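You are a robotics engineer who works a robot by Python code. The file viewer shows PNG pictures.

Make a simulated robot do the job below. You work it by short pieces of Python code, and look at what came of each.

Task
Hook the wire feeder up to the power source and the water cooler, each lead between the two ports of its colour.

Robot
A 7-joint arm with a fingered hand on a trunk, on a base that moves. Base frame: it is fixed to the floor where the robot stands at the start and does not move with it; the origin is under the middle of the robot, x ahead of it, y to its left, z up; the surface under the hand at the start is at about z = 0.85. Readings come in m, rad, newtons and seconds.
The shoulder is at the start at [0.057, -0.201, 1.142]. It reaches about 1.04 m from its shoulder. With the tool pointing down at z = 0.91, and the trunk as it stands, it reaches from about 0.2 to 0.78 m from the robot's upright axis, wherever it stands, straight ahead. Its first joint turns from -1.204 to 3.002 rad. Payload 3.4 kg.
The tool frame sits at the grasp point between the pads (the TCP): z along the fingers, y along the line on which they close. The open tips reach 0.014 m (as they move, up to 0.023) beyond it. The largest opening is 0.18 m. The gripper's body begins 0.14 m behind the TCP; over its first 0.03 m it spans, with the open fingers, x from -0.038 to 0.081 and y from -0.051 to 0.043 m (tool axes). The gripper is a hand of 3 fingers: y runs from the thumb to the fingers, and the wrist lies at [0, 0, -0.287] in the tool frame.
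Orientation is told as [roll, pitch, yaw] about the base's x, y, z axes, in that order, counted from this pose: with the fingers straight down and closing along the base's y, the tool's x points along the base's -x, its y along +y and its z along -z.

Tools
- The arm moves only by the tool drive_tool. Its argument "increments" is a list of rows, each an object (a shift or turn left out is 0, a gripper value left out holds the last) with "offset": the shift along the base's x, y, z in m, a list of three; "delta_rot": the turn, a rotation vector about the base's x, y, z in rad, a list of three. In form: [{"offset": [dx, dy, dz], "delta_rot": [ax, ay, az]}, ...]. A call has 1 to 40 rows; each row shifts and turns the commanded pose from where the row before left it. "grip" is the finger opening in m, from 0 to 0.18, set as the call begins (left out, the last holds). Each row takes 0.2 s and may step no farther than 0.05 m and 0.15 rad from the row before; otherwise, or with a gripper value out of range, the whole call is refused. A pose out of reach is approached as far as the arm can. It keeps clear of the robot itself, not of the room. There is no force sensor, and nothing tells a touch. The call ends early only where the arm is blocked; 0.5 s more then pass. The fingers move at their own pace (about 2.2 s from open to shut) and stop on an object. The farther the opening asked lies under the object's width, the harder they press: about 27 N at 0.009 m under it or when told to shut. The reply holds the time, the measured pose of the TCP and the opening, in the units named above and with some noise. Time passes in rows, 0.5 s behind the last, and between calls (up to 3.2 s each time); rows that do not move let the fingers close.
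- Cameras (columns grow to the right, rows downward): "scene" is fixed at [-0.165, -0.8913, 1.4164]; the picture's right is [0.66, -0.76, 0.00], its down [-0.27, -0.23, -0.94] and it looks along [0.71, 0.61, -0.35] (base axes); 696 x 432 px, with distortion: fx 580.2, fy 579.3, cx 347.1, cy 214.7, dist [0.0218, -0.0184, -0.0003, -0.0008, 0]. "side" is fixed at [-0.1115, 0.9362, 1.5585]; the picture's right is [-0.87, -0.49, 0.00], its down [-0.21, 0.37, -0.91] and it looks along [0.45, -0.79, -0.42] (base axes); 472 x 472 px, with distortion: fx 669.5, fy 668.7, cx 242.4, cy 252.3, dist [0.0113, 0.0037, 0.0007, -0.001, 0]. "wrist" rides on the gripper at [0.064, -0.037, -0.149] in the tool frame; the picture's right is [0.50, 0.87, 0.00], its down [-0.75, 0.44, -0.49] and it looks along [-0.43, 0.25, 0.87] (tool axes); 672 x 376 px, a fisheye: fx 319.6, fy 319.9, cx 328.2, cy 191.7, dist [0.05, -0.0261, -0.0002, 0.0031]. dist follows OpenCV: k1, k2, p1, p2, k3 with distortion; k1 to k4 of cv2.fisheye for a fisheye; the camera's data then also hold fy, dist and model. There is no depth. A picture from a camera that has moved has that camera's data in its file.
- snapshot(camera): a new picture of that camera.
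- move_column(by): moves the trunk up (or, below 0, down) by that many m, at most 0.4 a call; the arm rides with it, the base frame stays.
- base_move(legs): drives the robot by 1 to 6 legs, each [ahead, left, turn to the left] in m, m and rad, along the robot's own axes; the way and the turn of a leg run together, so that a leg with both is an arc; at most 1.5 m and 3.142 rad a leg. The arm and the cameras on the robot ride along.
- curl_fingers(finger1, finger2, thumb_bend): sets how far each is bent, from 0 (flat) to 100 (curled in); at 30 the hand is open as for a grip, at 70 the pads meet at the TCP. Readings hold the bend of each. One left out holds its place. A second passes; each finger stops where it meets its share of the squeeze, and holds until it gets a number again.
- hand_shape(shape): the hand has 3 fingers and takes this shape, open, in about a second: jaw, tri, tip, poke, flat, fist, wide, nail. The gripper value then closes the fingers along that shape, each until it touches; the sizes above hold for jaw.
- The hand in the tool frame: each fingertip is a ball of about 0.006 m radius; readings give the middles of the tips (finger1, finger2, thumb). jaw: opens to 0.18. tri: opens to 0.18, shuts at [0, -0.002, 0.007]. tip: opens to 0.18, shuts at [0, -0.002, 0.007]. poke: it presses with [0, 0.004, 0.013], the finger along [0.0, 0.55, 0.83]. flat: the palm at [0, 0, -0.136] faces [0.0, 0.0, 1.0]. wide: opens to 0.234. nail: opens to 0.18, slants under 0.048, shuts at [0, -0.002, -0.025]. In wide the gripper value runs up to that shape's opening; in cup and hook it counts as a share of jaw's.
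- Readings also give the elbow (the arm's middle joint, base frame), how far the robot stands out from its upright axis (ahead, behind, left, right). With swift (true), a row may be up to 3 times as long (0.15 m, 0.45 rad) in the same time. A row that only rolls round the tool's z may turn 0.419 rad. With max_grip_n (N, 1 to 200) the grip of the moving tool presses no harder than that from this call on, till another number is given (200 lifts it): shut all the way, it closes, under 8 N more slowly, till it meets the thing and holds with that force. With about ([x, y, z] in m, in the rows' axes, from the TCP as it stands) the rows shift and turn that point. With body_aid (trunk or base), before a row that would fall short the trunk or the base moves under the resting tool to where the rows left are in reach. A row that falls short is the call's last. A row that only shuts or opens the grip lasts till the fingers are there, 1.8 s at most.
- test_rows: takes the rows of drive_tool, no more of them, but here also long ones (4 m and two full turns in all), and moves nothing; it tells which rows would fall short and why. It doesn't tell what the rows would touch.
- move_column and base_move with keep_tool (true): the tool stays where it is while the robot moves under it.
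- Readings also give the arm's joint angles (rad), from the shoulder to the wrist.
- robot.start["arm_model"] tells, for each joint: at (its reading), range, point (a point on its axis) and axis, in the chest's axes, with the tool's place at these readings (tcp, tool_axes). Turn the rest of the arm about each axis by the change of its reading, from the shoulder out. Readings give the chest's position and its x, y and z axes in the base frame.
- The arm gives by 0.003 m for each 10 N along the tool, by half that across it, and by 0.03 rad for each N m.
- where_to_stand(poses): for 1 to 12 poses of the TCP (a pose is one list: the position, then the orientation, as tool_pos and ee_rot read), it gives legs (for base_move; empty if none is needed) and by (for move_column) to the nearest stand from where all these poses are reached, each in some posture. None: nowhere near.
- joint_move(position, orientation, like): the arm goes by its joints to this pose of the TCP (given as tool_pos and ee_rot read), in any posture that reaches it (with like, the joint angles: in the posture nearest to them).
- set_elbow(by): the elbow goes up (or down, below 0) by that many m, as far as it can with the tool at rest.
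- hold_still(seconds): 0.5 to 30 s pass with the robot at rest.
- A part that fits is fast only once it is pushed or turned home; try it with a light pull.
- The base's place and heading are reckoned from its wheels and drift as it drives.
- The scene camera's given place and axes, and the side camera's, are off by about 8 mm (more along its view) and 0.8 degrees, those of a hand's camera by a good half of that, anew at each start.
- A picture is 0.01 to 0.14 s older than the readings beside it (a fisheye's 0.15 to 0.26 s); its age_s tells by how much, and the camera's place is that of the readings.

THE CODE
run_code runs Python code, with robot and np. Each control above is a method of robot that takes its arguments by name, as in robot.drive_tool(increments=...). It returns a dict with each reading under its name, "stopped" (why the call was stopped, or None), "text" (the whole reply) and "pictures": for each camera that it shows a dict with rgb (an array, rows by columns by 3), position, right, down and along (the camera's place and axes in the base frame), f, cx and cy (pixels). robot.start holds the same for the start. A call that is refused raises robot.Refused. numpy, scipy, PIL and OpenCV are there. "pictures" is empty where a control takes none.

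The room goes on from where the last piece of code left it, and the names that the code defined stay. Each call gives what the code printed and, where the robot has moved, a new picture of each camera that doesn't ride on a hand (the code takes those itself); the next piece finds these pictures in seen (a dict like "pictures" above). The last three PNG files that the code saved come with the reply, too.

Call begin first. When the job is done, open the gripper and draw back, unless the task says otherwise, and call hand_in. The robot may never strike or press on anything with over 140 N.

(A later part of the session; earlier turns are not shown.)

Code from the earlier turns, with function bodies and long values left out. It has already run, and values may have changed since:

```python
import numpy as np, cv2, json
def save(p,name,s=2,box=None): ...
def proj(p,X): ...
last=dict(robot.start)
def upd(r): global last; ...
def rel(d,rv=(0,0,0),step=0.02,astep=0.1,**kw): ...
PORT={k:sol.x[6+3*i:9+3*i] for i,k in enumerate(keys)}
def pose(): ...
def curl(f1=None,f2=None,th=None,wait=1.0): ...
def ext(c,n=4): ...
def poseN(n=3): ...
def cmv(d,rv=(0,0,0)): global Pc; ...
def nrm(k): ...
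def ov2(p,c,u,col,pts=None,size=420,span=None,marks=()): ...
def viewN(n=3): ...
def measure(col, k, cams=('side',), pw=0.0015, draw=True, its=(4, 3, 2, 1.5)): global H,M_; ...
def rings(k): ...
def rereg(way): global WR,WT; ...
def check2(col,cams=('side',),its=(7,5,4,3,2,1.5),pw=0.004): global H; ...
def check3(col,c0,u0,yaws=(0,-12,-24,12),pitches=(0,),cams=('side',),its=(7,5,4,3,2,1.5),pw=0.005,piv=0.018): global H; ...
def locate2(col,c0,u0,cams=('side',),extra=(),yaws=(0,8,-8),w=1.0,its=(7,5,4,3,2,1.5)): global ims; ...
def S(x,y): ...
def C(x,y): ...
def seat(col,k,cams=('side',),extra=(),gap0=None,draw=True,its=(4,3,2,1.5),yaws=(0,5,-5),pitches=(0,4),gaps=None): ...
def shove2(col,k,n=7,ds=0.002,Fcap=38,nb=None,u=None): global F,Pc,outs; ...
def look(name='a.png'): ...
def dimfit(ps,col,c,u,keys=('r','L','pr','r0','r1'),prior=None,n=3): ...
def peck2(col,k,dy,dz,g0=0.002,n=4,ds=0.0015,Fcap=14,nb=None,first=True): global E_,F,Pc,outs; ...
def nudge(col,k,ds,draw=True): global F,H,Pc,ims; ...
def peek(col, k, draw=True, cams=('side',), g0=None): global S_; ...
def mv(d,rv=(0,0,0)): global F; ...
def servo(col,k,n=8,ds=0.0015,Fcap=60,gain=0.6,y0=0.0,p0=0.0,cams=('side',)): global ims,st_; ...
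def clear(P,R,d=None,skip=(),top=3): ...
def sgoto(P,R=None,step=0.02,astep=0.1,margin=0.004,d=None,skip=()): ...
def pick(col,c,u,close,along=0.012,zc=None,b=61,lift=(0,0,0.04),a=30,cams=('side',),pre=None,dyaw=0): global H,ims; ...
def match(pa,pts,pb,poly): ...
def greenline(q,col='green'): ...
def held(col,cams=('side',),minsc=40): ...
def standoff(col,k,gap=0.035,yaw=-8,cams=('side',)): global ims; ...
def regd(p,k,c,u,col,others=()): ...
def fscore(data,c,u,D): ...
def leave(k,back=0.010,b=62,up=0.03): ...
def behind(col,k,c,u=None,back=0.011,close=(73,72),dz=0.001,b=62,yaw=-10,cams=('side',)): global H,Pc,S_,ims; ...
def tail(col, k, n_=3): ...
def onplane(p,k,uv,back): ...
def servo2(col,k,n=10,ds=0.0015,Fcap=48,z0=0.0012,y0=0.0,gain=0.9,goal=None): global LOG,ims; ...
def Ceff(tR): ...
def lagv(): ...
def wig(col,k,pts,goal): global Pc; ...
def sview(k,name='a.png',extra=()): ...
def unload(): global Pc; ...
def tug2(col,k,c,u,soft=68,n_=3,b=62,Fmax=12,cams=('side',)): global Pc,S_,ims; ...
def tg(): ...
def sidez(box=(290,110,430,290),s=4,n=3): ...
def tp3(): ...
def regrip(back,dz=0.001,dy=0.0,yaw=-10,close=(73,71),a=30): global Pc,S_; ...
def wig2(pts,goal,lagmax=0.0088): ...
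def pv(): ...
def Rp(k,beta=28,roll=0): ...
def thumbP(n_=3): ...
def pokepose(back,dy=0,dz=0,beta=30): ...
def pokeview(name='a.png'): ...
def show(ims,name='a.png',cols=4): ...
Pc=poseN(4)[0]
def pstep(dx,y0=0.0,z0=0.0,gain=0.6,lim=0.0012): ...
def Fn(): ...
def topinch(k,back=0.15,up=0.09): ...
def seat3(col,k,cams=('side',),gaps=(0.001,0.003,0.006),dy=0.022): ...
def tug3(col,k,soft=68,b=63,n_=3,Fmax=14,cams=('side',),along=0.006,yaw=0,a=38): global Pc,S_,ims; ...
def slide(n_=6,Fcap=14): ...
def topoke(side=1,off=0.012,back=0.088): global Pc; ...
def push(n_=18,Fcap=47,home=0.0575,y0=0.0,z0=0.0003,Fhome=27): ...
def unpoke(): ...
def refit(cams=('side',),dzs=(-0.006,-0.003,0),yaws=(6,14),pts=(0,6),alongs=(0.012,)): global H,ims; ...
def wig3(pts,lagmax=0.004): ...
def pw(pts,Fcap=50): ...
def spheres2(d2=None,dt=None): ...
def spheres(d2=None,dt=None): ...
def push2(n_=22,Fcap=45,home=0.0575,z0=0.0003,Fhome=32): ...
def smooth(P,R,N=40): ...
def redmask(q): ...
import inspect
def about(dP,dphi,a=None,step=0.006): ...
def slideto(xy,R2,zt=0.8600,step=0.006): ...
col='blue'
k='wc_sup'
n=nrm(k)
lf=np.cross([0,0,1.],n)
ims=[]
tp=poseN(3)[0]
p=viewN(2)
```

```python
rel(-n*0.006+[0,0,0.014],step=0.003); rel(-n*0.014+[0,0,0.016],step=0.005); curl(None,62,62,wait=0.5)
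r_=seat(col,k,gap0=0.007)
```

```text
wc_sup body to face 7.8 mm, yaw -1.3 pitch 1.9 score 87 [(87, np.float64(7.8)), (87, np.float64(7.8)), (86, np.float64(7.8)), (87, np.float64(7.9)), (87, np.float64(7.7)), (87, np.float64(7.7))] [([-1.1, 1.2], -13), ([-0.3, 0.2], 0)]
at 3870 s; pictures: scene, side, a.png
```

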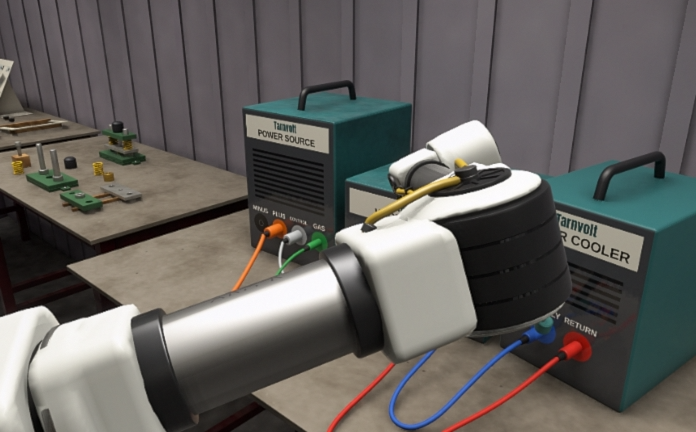

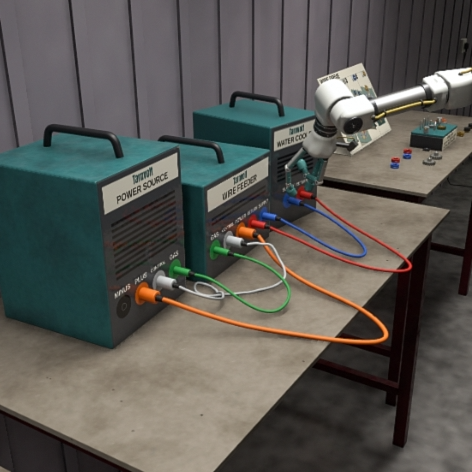

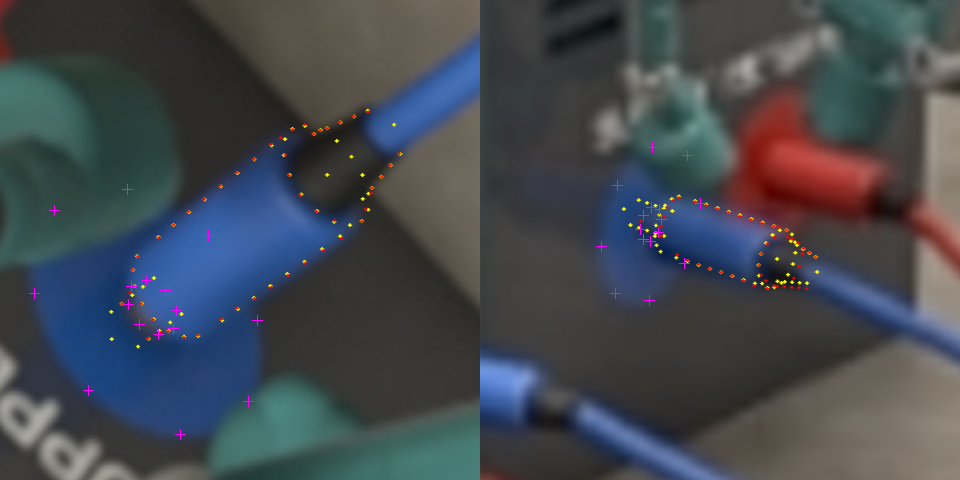

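```python
p=viewN(2); ps=ext('side',3); pc_=ext('scene',3)
def blueness(q,X):
    uv=np.ravel(proj(q,X)); im=q['rgb'].astype(np.float32)
    if not(0<uv[0]<im.shape[1]-1 and 0<uv[1]<im.shape[0]-1): return 0
    v=cv2.getRectSubPix(im,(1,1),(float(uv[0]),float(uv[1])))[0,0]; return (v[2]-v[0])/(v.sum()+30)
for back in (0.065,0.08,0.10,0.13):
    best=max(((min(blueness(p,X),blueness(ps,X))+0.3*blueness(p,X)+0.3*blueness(ps,X),dy,dz) for dy in np.arange(-0.03,0.031,0.001) for dz in np.arange(-0.05,0.01,0.002) for X in [PORT[k]-n*back+lf*dy+[0,0,dz]]))
    print(back,np.round(best,3))
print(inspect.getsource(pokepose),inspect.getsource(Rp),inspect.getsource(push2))
```

```text
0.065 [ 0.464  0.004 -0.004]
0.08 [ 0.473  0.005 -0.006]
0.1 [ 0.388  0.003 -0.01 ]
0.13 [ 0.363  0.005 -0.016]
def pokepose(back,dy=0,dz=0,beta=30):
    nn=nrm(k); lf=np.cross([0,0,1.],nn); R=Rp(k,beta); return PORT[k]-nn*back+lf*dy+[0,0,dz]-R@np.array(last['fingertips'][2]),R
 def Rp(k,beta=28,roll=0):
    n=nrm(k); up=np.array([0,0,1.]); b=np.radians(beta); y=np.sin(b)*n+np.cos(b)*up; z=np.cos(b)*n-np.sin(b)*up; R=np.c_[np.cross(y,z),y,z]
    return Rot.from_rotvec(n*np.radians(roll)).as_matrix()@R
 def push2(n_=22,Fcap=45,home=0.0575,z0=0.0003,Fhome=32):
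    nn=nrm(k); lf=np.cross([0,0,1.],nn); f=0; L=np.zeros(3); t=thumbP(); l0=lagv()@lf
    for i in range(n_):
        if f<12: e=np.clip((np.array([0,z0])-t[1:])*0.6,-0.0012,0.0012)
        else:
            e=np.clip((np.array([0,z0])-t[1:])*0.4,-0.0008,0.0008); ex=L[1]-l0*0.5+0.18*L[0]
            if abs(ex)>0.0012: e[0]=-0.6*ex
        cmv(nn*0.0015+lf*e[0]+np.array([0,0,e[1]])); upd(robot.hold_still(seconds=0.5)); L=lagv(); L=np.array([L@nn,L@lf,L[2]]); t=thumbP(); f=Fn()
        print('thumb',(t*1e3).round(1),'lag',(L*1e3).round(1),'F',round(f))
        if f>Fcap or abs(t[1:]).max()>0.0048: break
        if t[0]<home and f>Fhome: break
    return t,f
at 3870 s; pictures: scene, side
```

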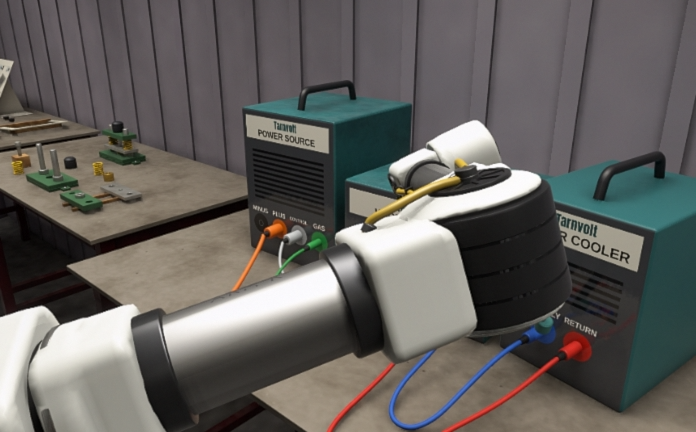

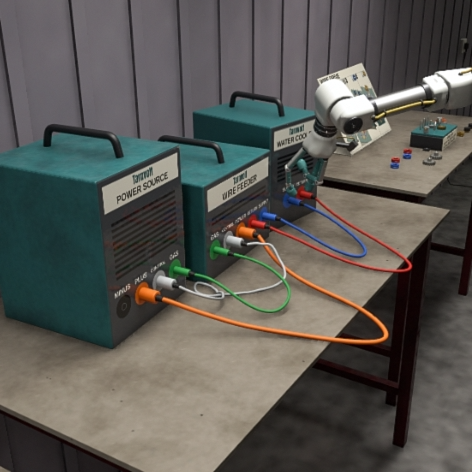

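```python
side=-1
topoke(side=side,off=0.013,back=0.088)
pokeview('b.png')
```

```text
every row is in reach
[0.0562, -0.8434, 1.1656]
[ 88.6 -10.2   0.8] [0.0645, -0.8365, 1.1215]
at 3885 s; pictures: scene, side, b.png
```

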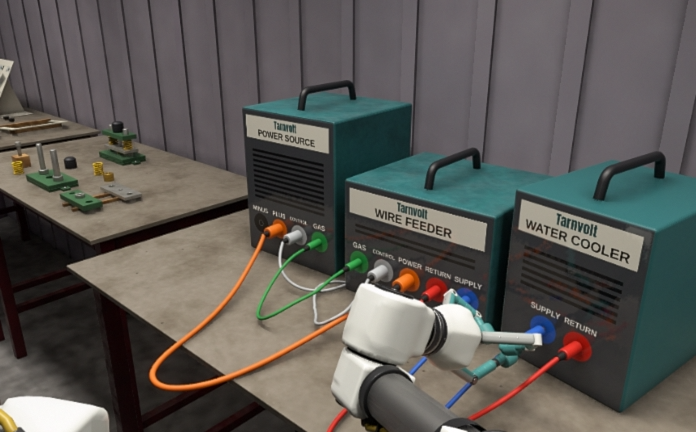

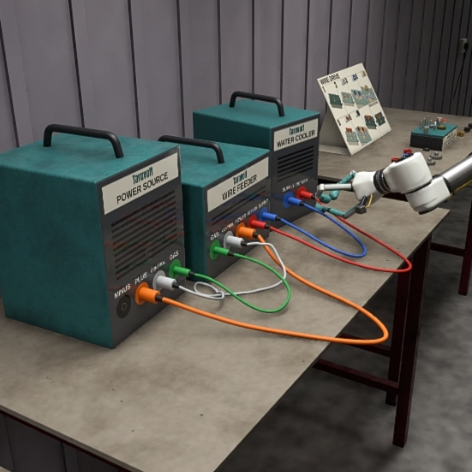

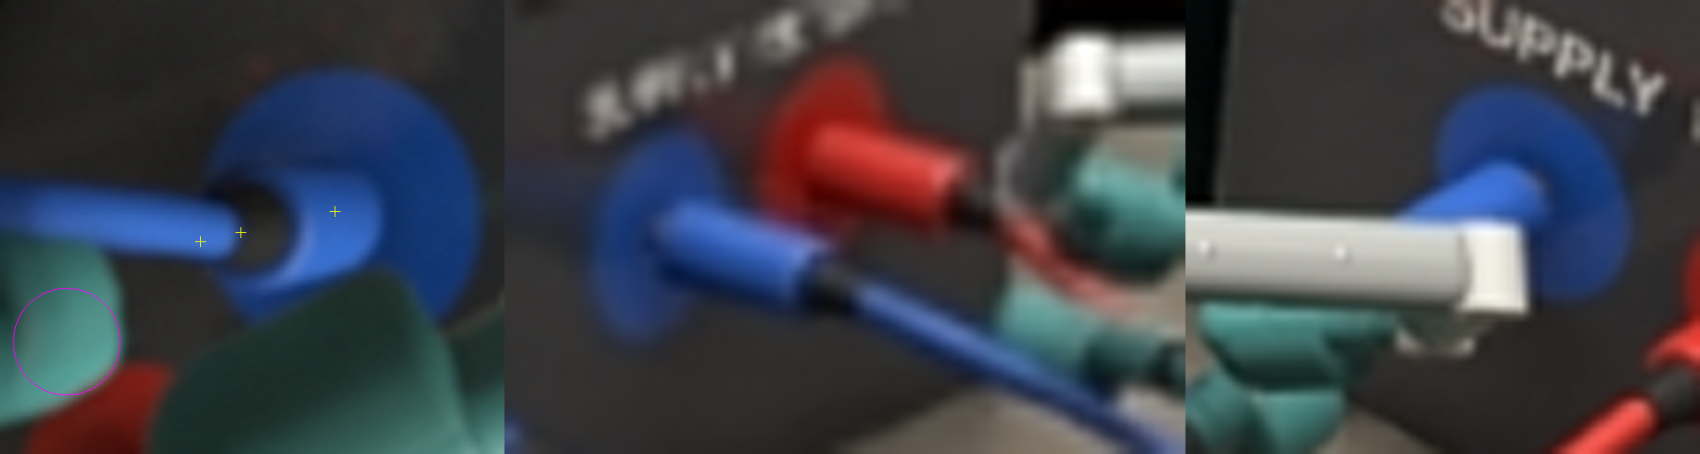

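```python
for dx,y0 in ((.004,.007*side),(.004,.004*side),(.003,.002*side),(.003,0),(.002,0)): pstep(dx,y0,-0.0003,gain=0.8,lim=0.003)
pokeview('b.png')
```

```text
thumb [84.3 -8.  -0.9] lag [-0.2  0.2  0.7] [-0.4  1.   8.1]
thumb [80.8 -3.4  1.1] lag [ 0.2 -1.4 -0.8] [-0.4  1.   8.1]
thumb [79.4 -2.9 -3. ] lag [ 0.9 -0.9  0.3] [-0.5 -1.1  8.2]
thumb [77.6 -0.   0.1] lag [ 2.1 -1.5 -0.6] [-0.5 -1.1  8.2]
thumb [74.9  0.2  0.6] lag [ 1.7 -1.6 -0.1] [-0.5  0.2  7.9]
at 3892 s; pictures: scene, side, b.png
```

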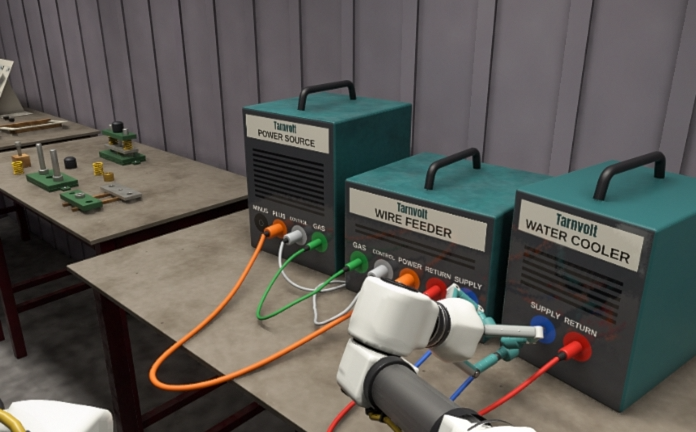

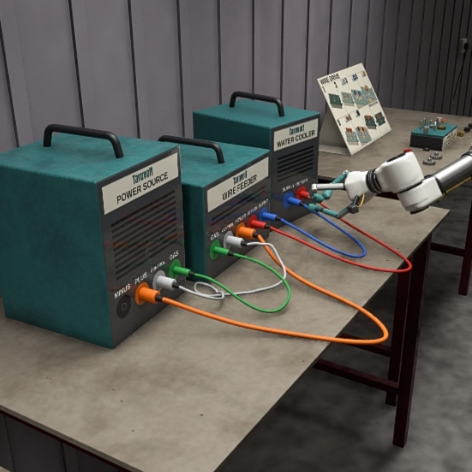

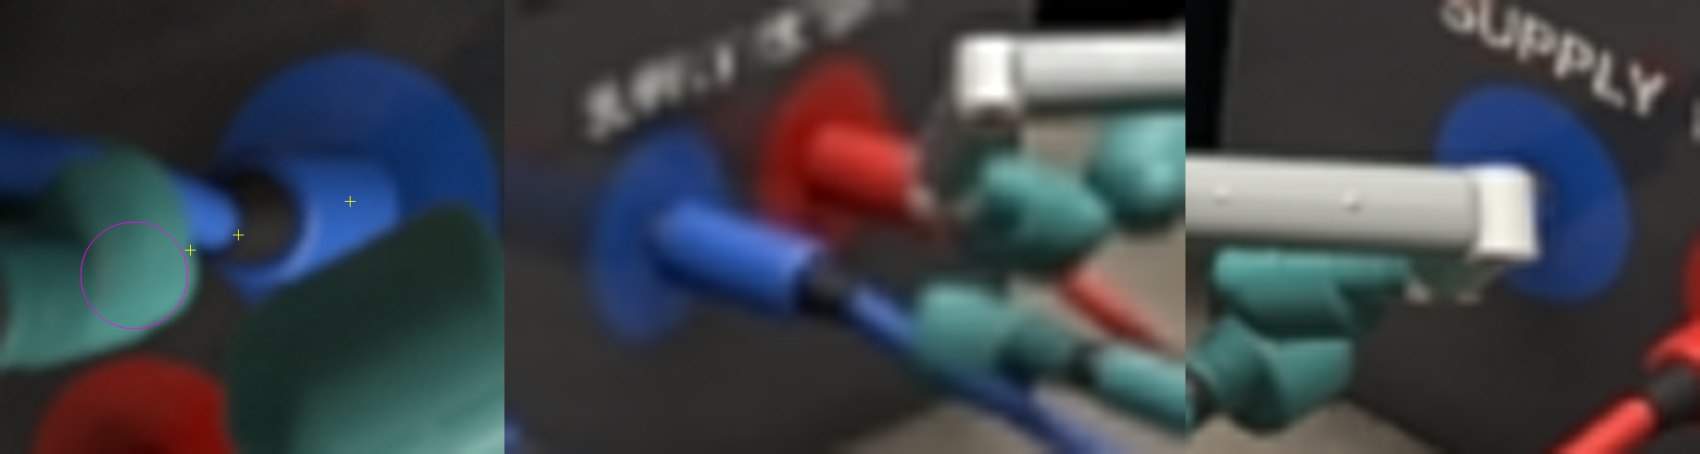

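```python
push2()
pokeview('b.png')
```

```text
thumb [72.5  0.8 -0.3] lag [ 0.6 -0.5  0.9] F 4
thumb [69.7 -0.8  1.4] lag [0.2 0.4 0. ] F 1
thumb [69.3 -0.3 -0.1] lag [ 0.4 -0.2  0.4] F 2
thumb [68.1 -0.8  0.5] lag [0.7 0.5 0.1] F 3
thumb [67.7  0.7 -0.8] lag [ 1.6 -0.1  1.2] F 8
thumb [67.2  1.  -0.3] lag [ 2.7 -0.5  1. ] F 13
thumb [66.8  0.9 -0.4] lag [ 3.8 -0.8  1.3] F 18
thumb [66.3  0.9 -0.9] lag [ 4.8 -1.1  2.1] F 23
thumb [65.6 -0.3 -0.1] lag [ 5.4 -0.7  1.5] F 25
thumb [64.1  1.2  0.1] lag [ 5.4 -2.1  1.6] F 25
thumb [60.8 -2.2  4.3] lag [ 4.6  1.4 -0. ] F 19
thumb [61.9 -1.1  3.5] lag [ 6.3 -1.6 -0.7] F 25
thumb [61.2 -0.7  3.1] lag [ 6.8 -1.3 -1.9] F 25
thumb [61.6 -1.3  2. ] lag [ 8.6 -0.3 -2.4] F 33
thumb [61.7 -1.5  1.5] lag [10.2 -0.9 -2.5] F 39
thumb [60.9 -1.7  1.8] lag [12.1 -0.3 -2.9] F 46
at 3910 s; pictures: scene, side, b.png
```

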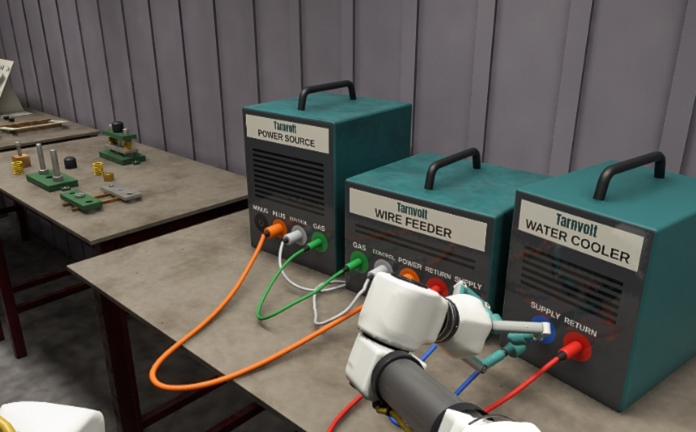

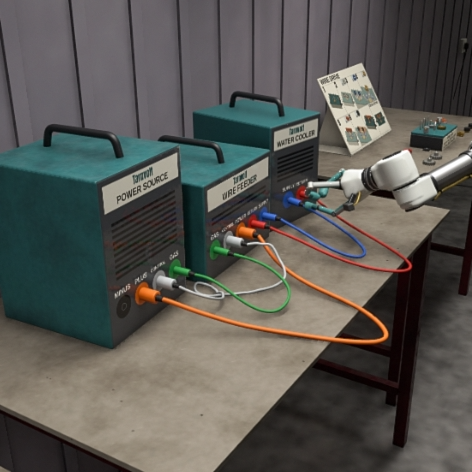

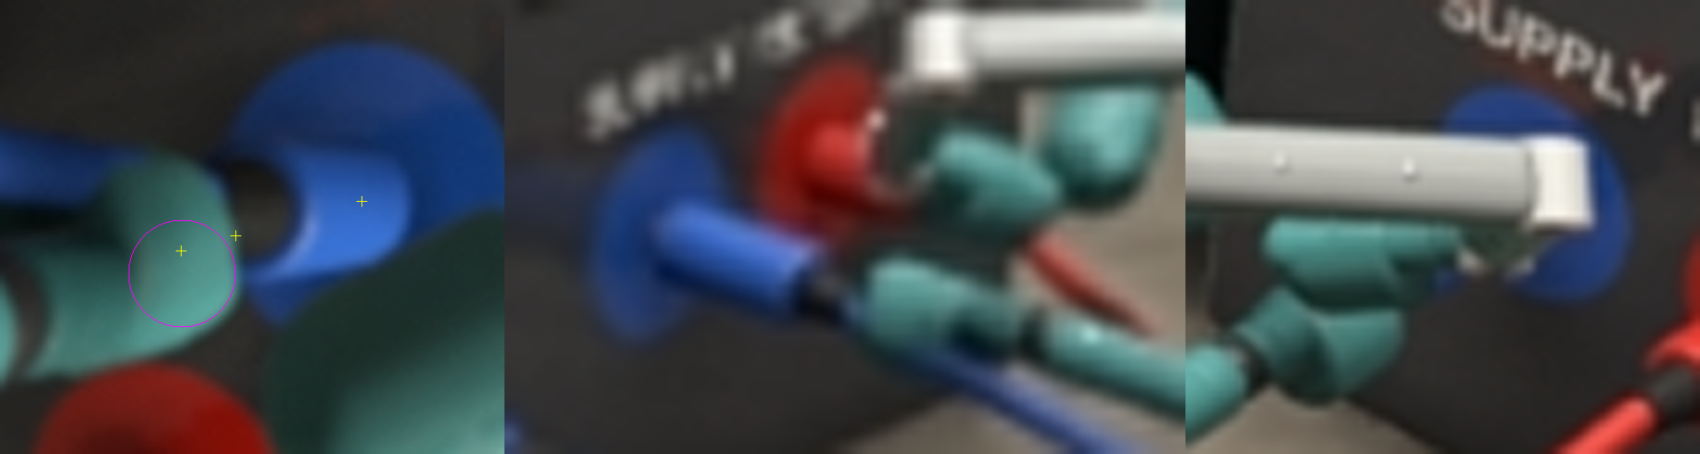

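```python
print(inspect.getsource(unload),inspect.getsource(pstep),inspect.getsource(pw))
unload(); print((thumbP()*1e3).round(1),(lagv()*1e3).round(1))
for i in range(3): pstep(-0.003,0,0,gain=0.6,lim=0.002)
pokeview('b.png')
```

```text
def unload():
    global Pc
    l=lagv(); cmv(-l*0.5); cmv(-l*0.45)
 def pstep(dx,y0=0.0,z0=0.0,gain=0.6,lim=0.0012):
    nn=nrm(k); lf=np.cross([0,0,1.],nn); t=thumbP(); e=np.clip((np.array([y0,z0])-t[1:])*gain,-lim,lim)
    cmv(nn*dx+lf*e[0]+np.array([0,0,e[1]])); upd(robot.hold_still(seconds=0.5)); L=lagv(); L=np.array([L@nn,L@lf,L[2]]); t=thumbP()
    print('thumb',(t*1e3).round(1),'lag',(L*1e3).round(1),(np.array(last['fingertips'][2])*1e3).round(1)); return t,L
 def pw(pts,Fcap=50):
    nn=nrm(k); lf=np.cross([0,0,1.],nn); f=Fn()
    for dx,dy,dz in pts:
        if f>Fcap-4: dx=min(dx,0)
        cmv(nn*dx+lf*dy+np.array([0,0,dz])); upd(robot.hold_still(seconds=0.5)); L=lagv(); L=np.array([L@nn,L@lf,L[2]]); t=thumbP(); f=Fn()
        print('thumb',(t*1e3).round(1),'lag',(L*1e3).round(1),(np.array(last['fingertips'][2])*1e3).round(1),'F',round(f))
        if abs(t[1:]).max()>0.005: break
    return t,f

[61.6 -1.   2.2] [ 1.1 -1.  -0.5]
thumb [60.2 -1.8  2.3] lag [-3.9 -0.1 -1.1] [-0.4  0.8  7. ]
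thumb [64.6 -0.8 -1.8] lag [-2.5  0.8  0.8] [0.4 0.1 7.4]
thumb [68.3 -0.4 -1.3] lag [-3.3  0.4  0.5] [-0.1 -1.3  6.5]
at 3916 s; pictures: scene, side, b.png
```

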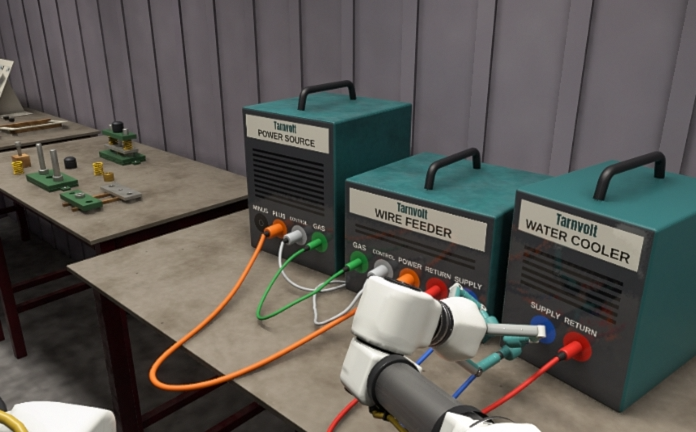

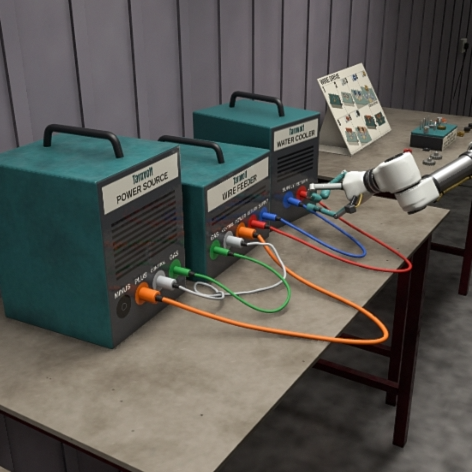

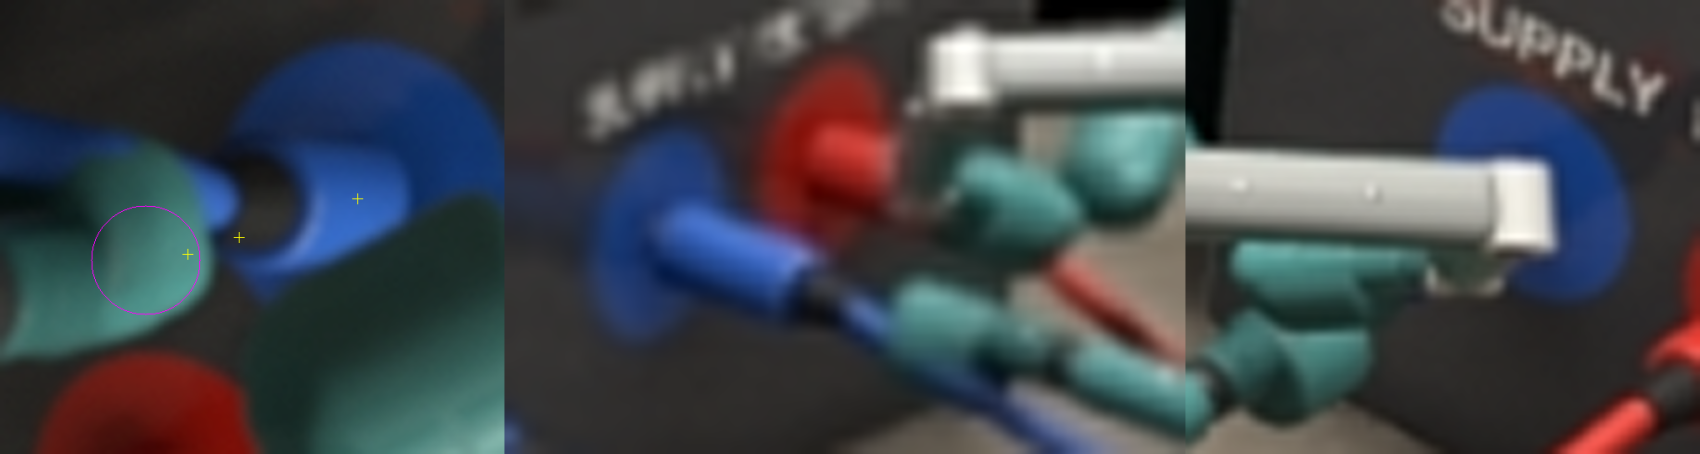

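```python
for dx,y0,z0 in ((0.002,0.003,-0.002),(0.001,0.006,-0.003),(0.0005,0.007,-0.0035),(0.001,0.005,-0.003)): pstep(dx,y0,z0,gain=0.8,lim=0.003)
pokeview('b.png')
```

```text
thumb [68.9  1.9 -1. ] lag [0.1 0.6 0.4] [-0.3 -0.3  6.9]
thumb [67.6  4.1 -3.2] lag [-0.2  1.4  1. ] [-0.3 -0.3  6.9]
thumb [67.7  5.  -0.6] lag [ 0.6  2.7 -1.1] [-0.3  0.4  6.7]
thumb [68.1  7.2 -3.2] lag [ 1.5  1.4 -1.2] [ 0.6 -0.6  6.6]
at 3921 s; pictures: scene, side, b.png
```

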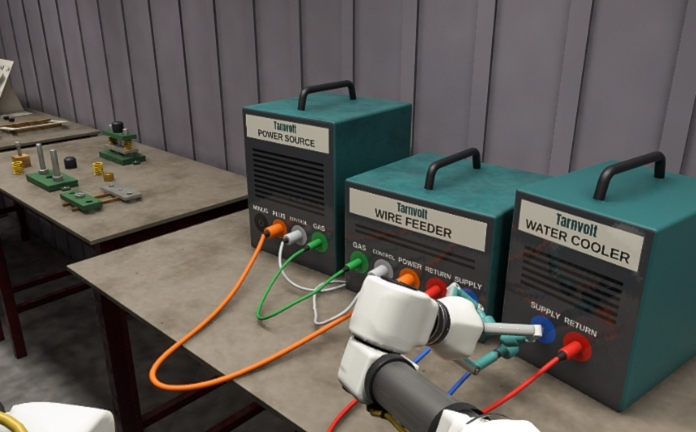

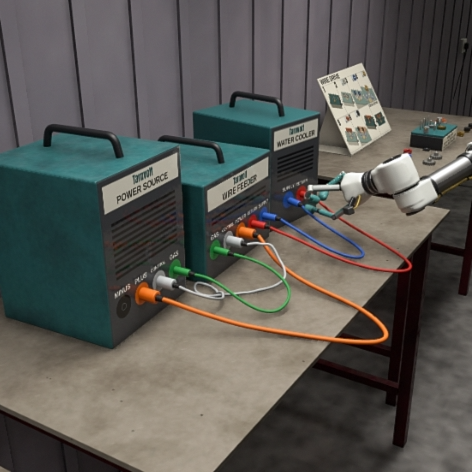

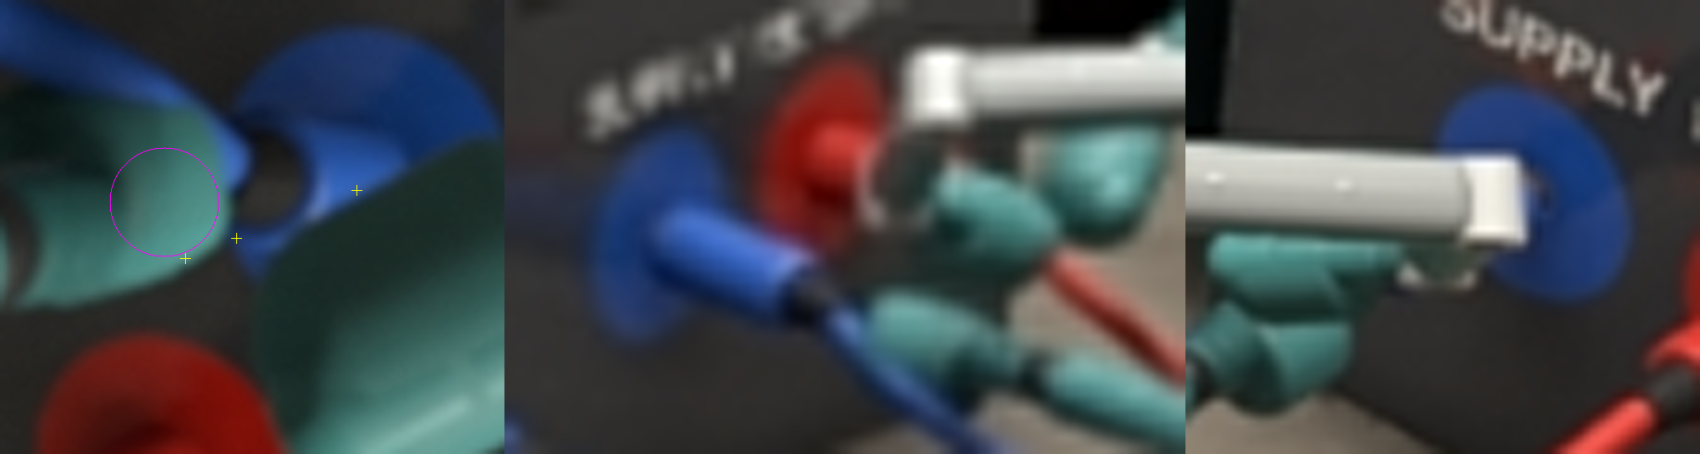

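```python
for dx,y0,z0 in ((-0.001,0.002,-0.001),(0,-0.001,0.001),(0,-0.004,0.002),(0,-0.006,0.002)): pstep(dx,y0,z0,gain=0.8,lim=0.003)
pokeview('b.png'); p=viewN(2); save(p,'a.png',2)
```

```text
thumb [67.3  5.2 -3.4] lag [ 0.6  0.1 -0.4] [ 0.2 -1.2  8. ]
thumb [66.5  2.3 -1.6] lag [-0.3 -0.   0.7] [ 0.2 -1.2  8. ]
thumb [67.6  1.5  0.7] lag [ 0.9 -2.3  1.3] [ 0.2 -1.2  8. ]
thumb [67.2 -3.9  5. ] lag [0.8 0.4 0.1] [0.4 0.8 7.3]
at 3927 s; pictures: scene, side, b.png, a.png
```

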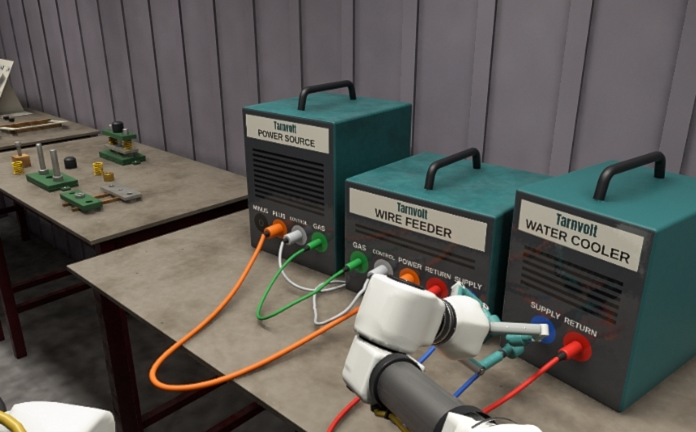

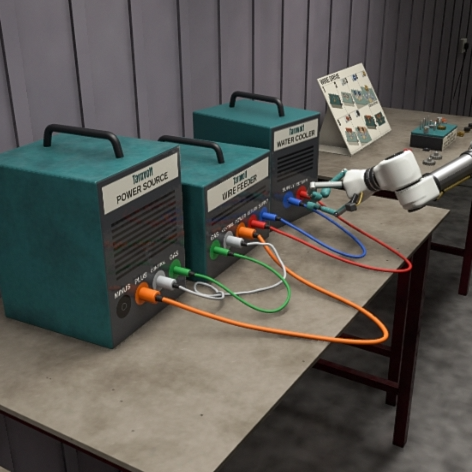

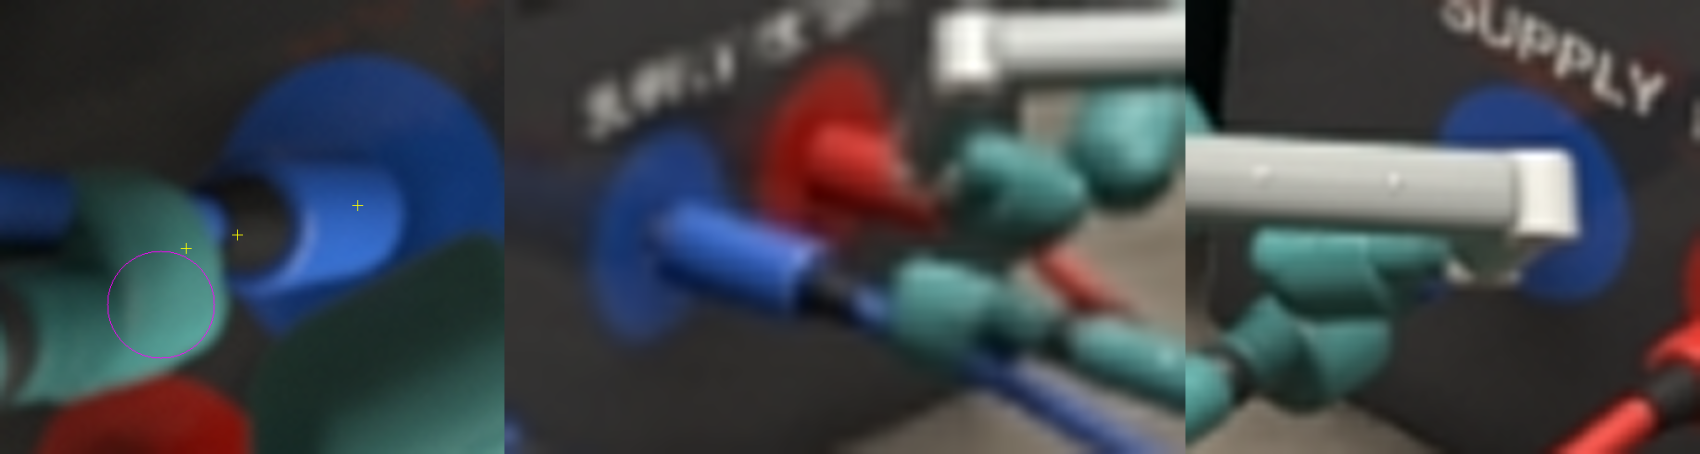

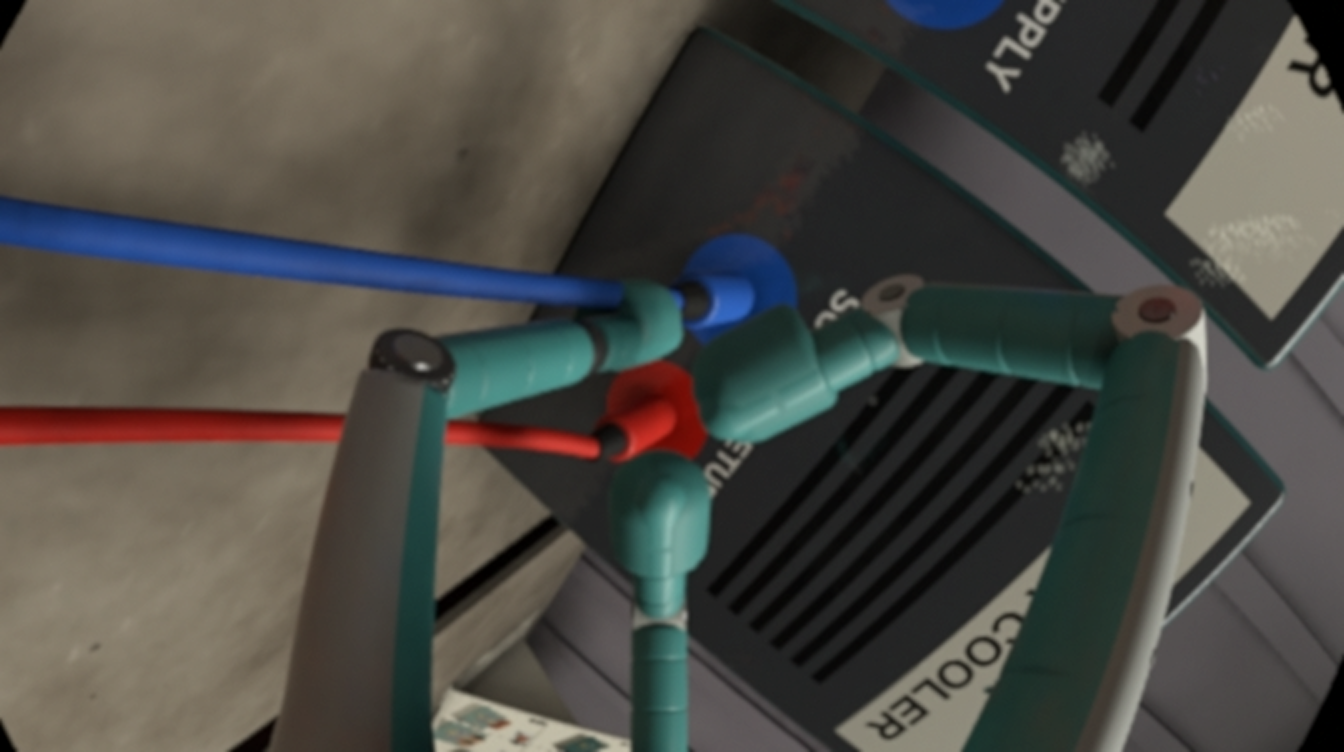

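```python
def push3(y0,z0,n_=10,Fcap=30,home=0.0565,dx=0.0015):
    t=thumbP(); f=0
    for i in range(n_):
        e=np.clip((np.array([y0,z0])-t[1:])*0.5,-0.001,0.001)
        cmv(n*dx+lf*e[0]+np.array([0,0,e[1]])); upd(robot.hold_still(seconds=0.5)); L=lagv(); L=np.array([L@n,L@lf,L[2]]); t=thumbP(); f=Fn()
        print('thumb',(t*1e3).round(1),'lag',(L*1e3).round(1),'F',round(f))
        if f>Fcap or abs(t[1:]-[y0,z0]).max()>0.004: break
        if t[0]<home and f>30: break
push3(-0.0035,0.0028,n_=9,Fcap=24)
pokeview('b.png')
```

```text
thumb [66.7 -1.8  1.5] lag [ 2.1 -1.3  2.1] F 12
thumb [65.  -3.3  3.4] lag [ 1.7 -1.2 -0.1] F 7
thumb [63.1 -3.6  4. ] lag [ 0.6 -1.2  0.8] F 4
thumb [62.2 -3.4  3.9] lag [ 1.2 -1.3  0.3] F 6
thumb [61.9 -3.4  4. ] lag [ 2.4 -1.4 -0.4] F 10
thumb [61.7 -3.3  2.8] lag [ 4.4 -0.8 -0.1] F 18
thumb [62.9 -4.2  2.7] lag [ 5.7 -1.1  0.8] F 25
at 3935 s; pictures: scene, side, b.png
```

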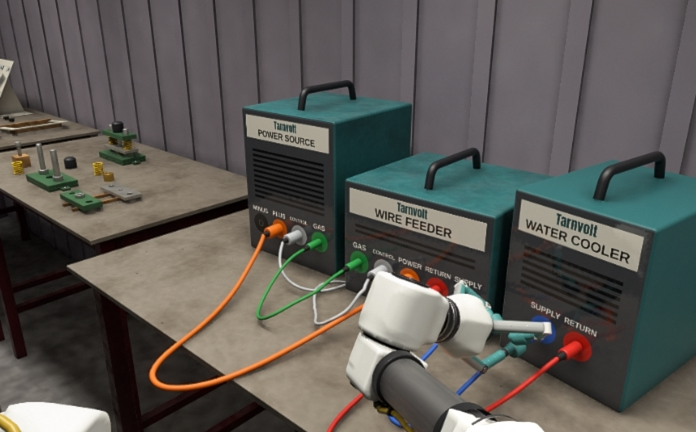

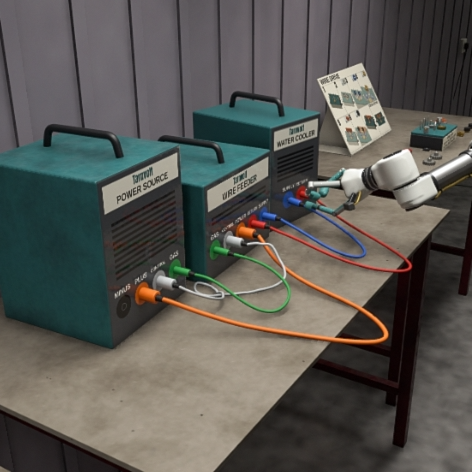

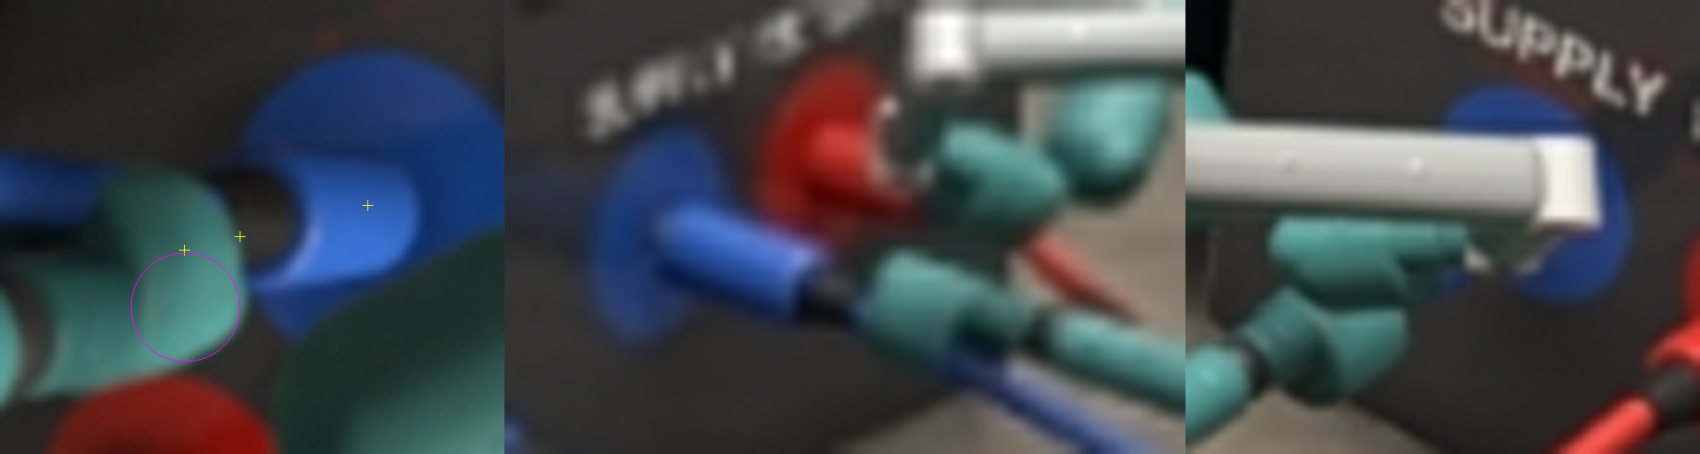

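```python
push3(-0.005,0.0035,n_=5,Fcap=40,dx=0.0012)
pokeview('b.png')
```

```text
thumb [60.9 -2.9  2.5] lag [ 5.5 -2.1  0.4] F 24
thumb [61.6 -3.7  1.9] lag [ 7.4 -2.5  0. ] F 31
thumb [61.4 -4.3  1.2] lag [ 8.4 -2.6  1.5] F 38
thumb [55.6 -4.2  4.1] lag [ 5.  -2.2  1. ] F 22
thumb [55.5 -3.7  4.5] lag [ 5.  -2.9  0.1] F 21
at 3941 s; pictures: scene, side, b.png
```

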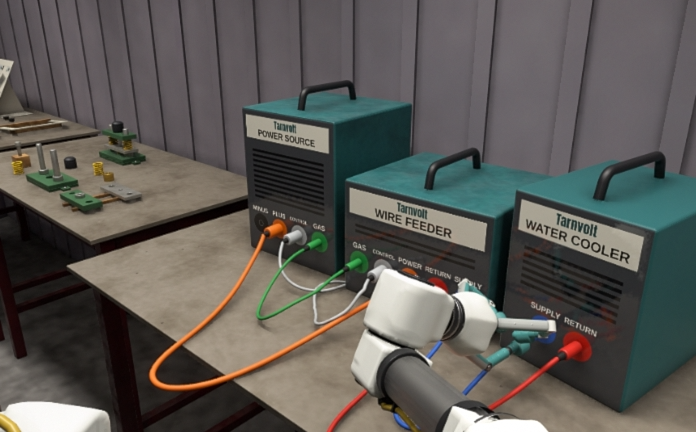

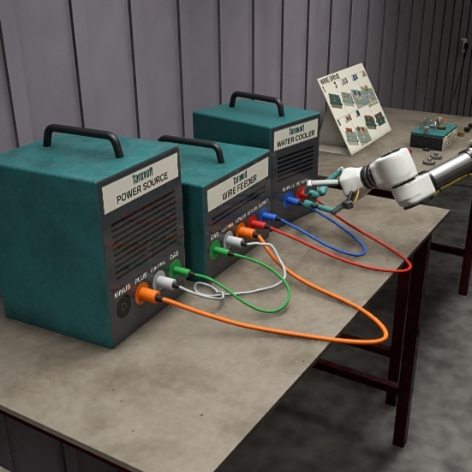

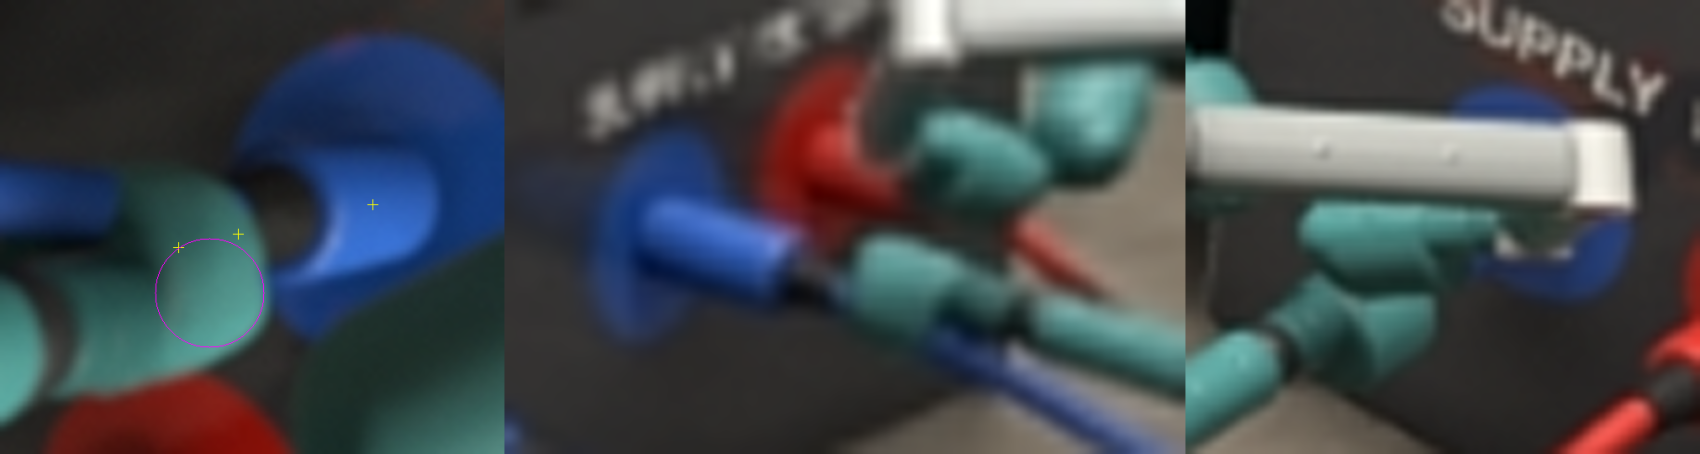

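```python
push3(-0.004,0.0035,n_=5,Fcap=34,home=0.0,dx=0.0012)
pokeview('c.png')
unpoke()
r_=seat3(col,k)
```

```text
thumb [55.5 -3.8  4.3] lag [ 6.2 -3.  -0.2] F 26
thumb [55.4 -3.8  4. ] lag [ 7.2 -3.1 -0.2] F 30
thumb [55.3 -3.6  4. ] lag [ 8.4 -3.4 -0.5] F 34
fingers [100.0, 60.0, 60.0] (np.float64(51.0), [[-25, 15, 7], [0, -30, 7]]) [0.0946, -0.8033, 1.2504]
wc_sup body to face 0.6 mm, yaw -0.6 pitch 1.0 score 87 [(85, np.float64(0.6)), (85, np.float64(0.6)), (87, np.float64(0.6)), (87, np.float64(0.7)), (84, np.float64(1.7)), (83, np.float64(1.8))] [([-1.3, 0.1], 14), ([-0.3, 0.2], 0)]
at 3966 s; pictures: scene, side, c.png, a.png, b.png
```

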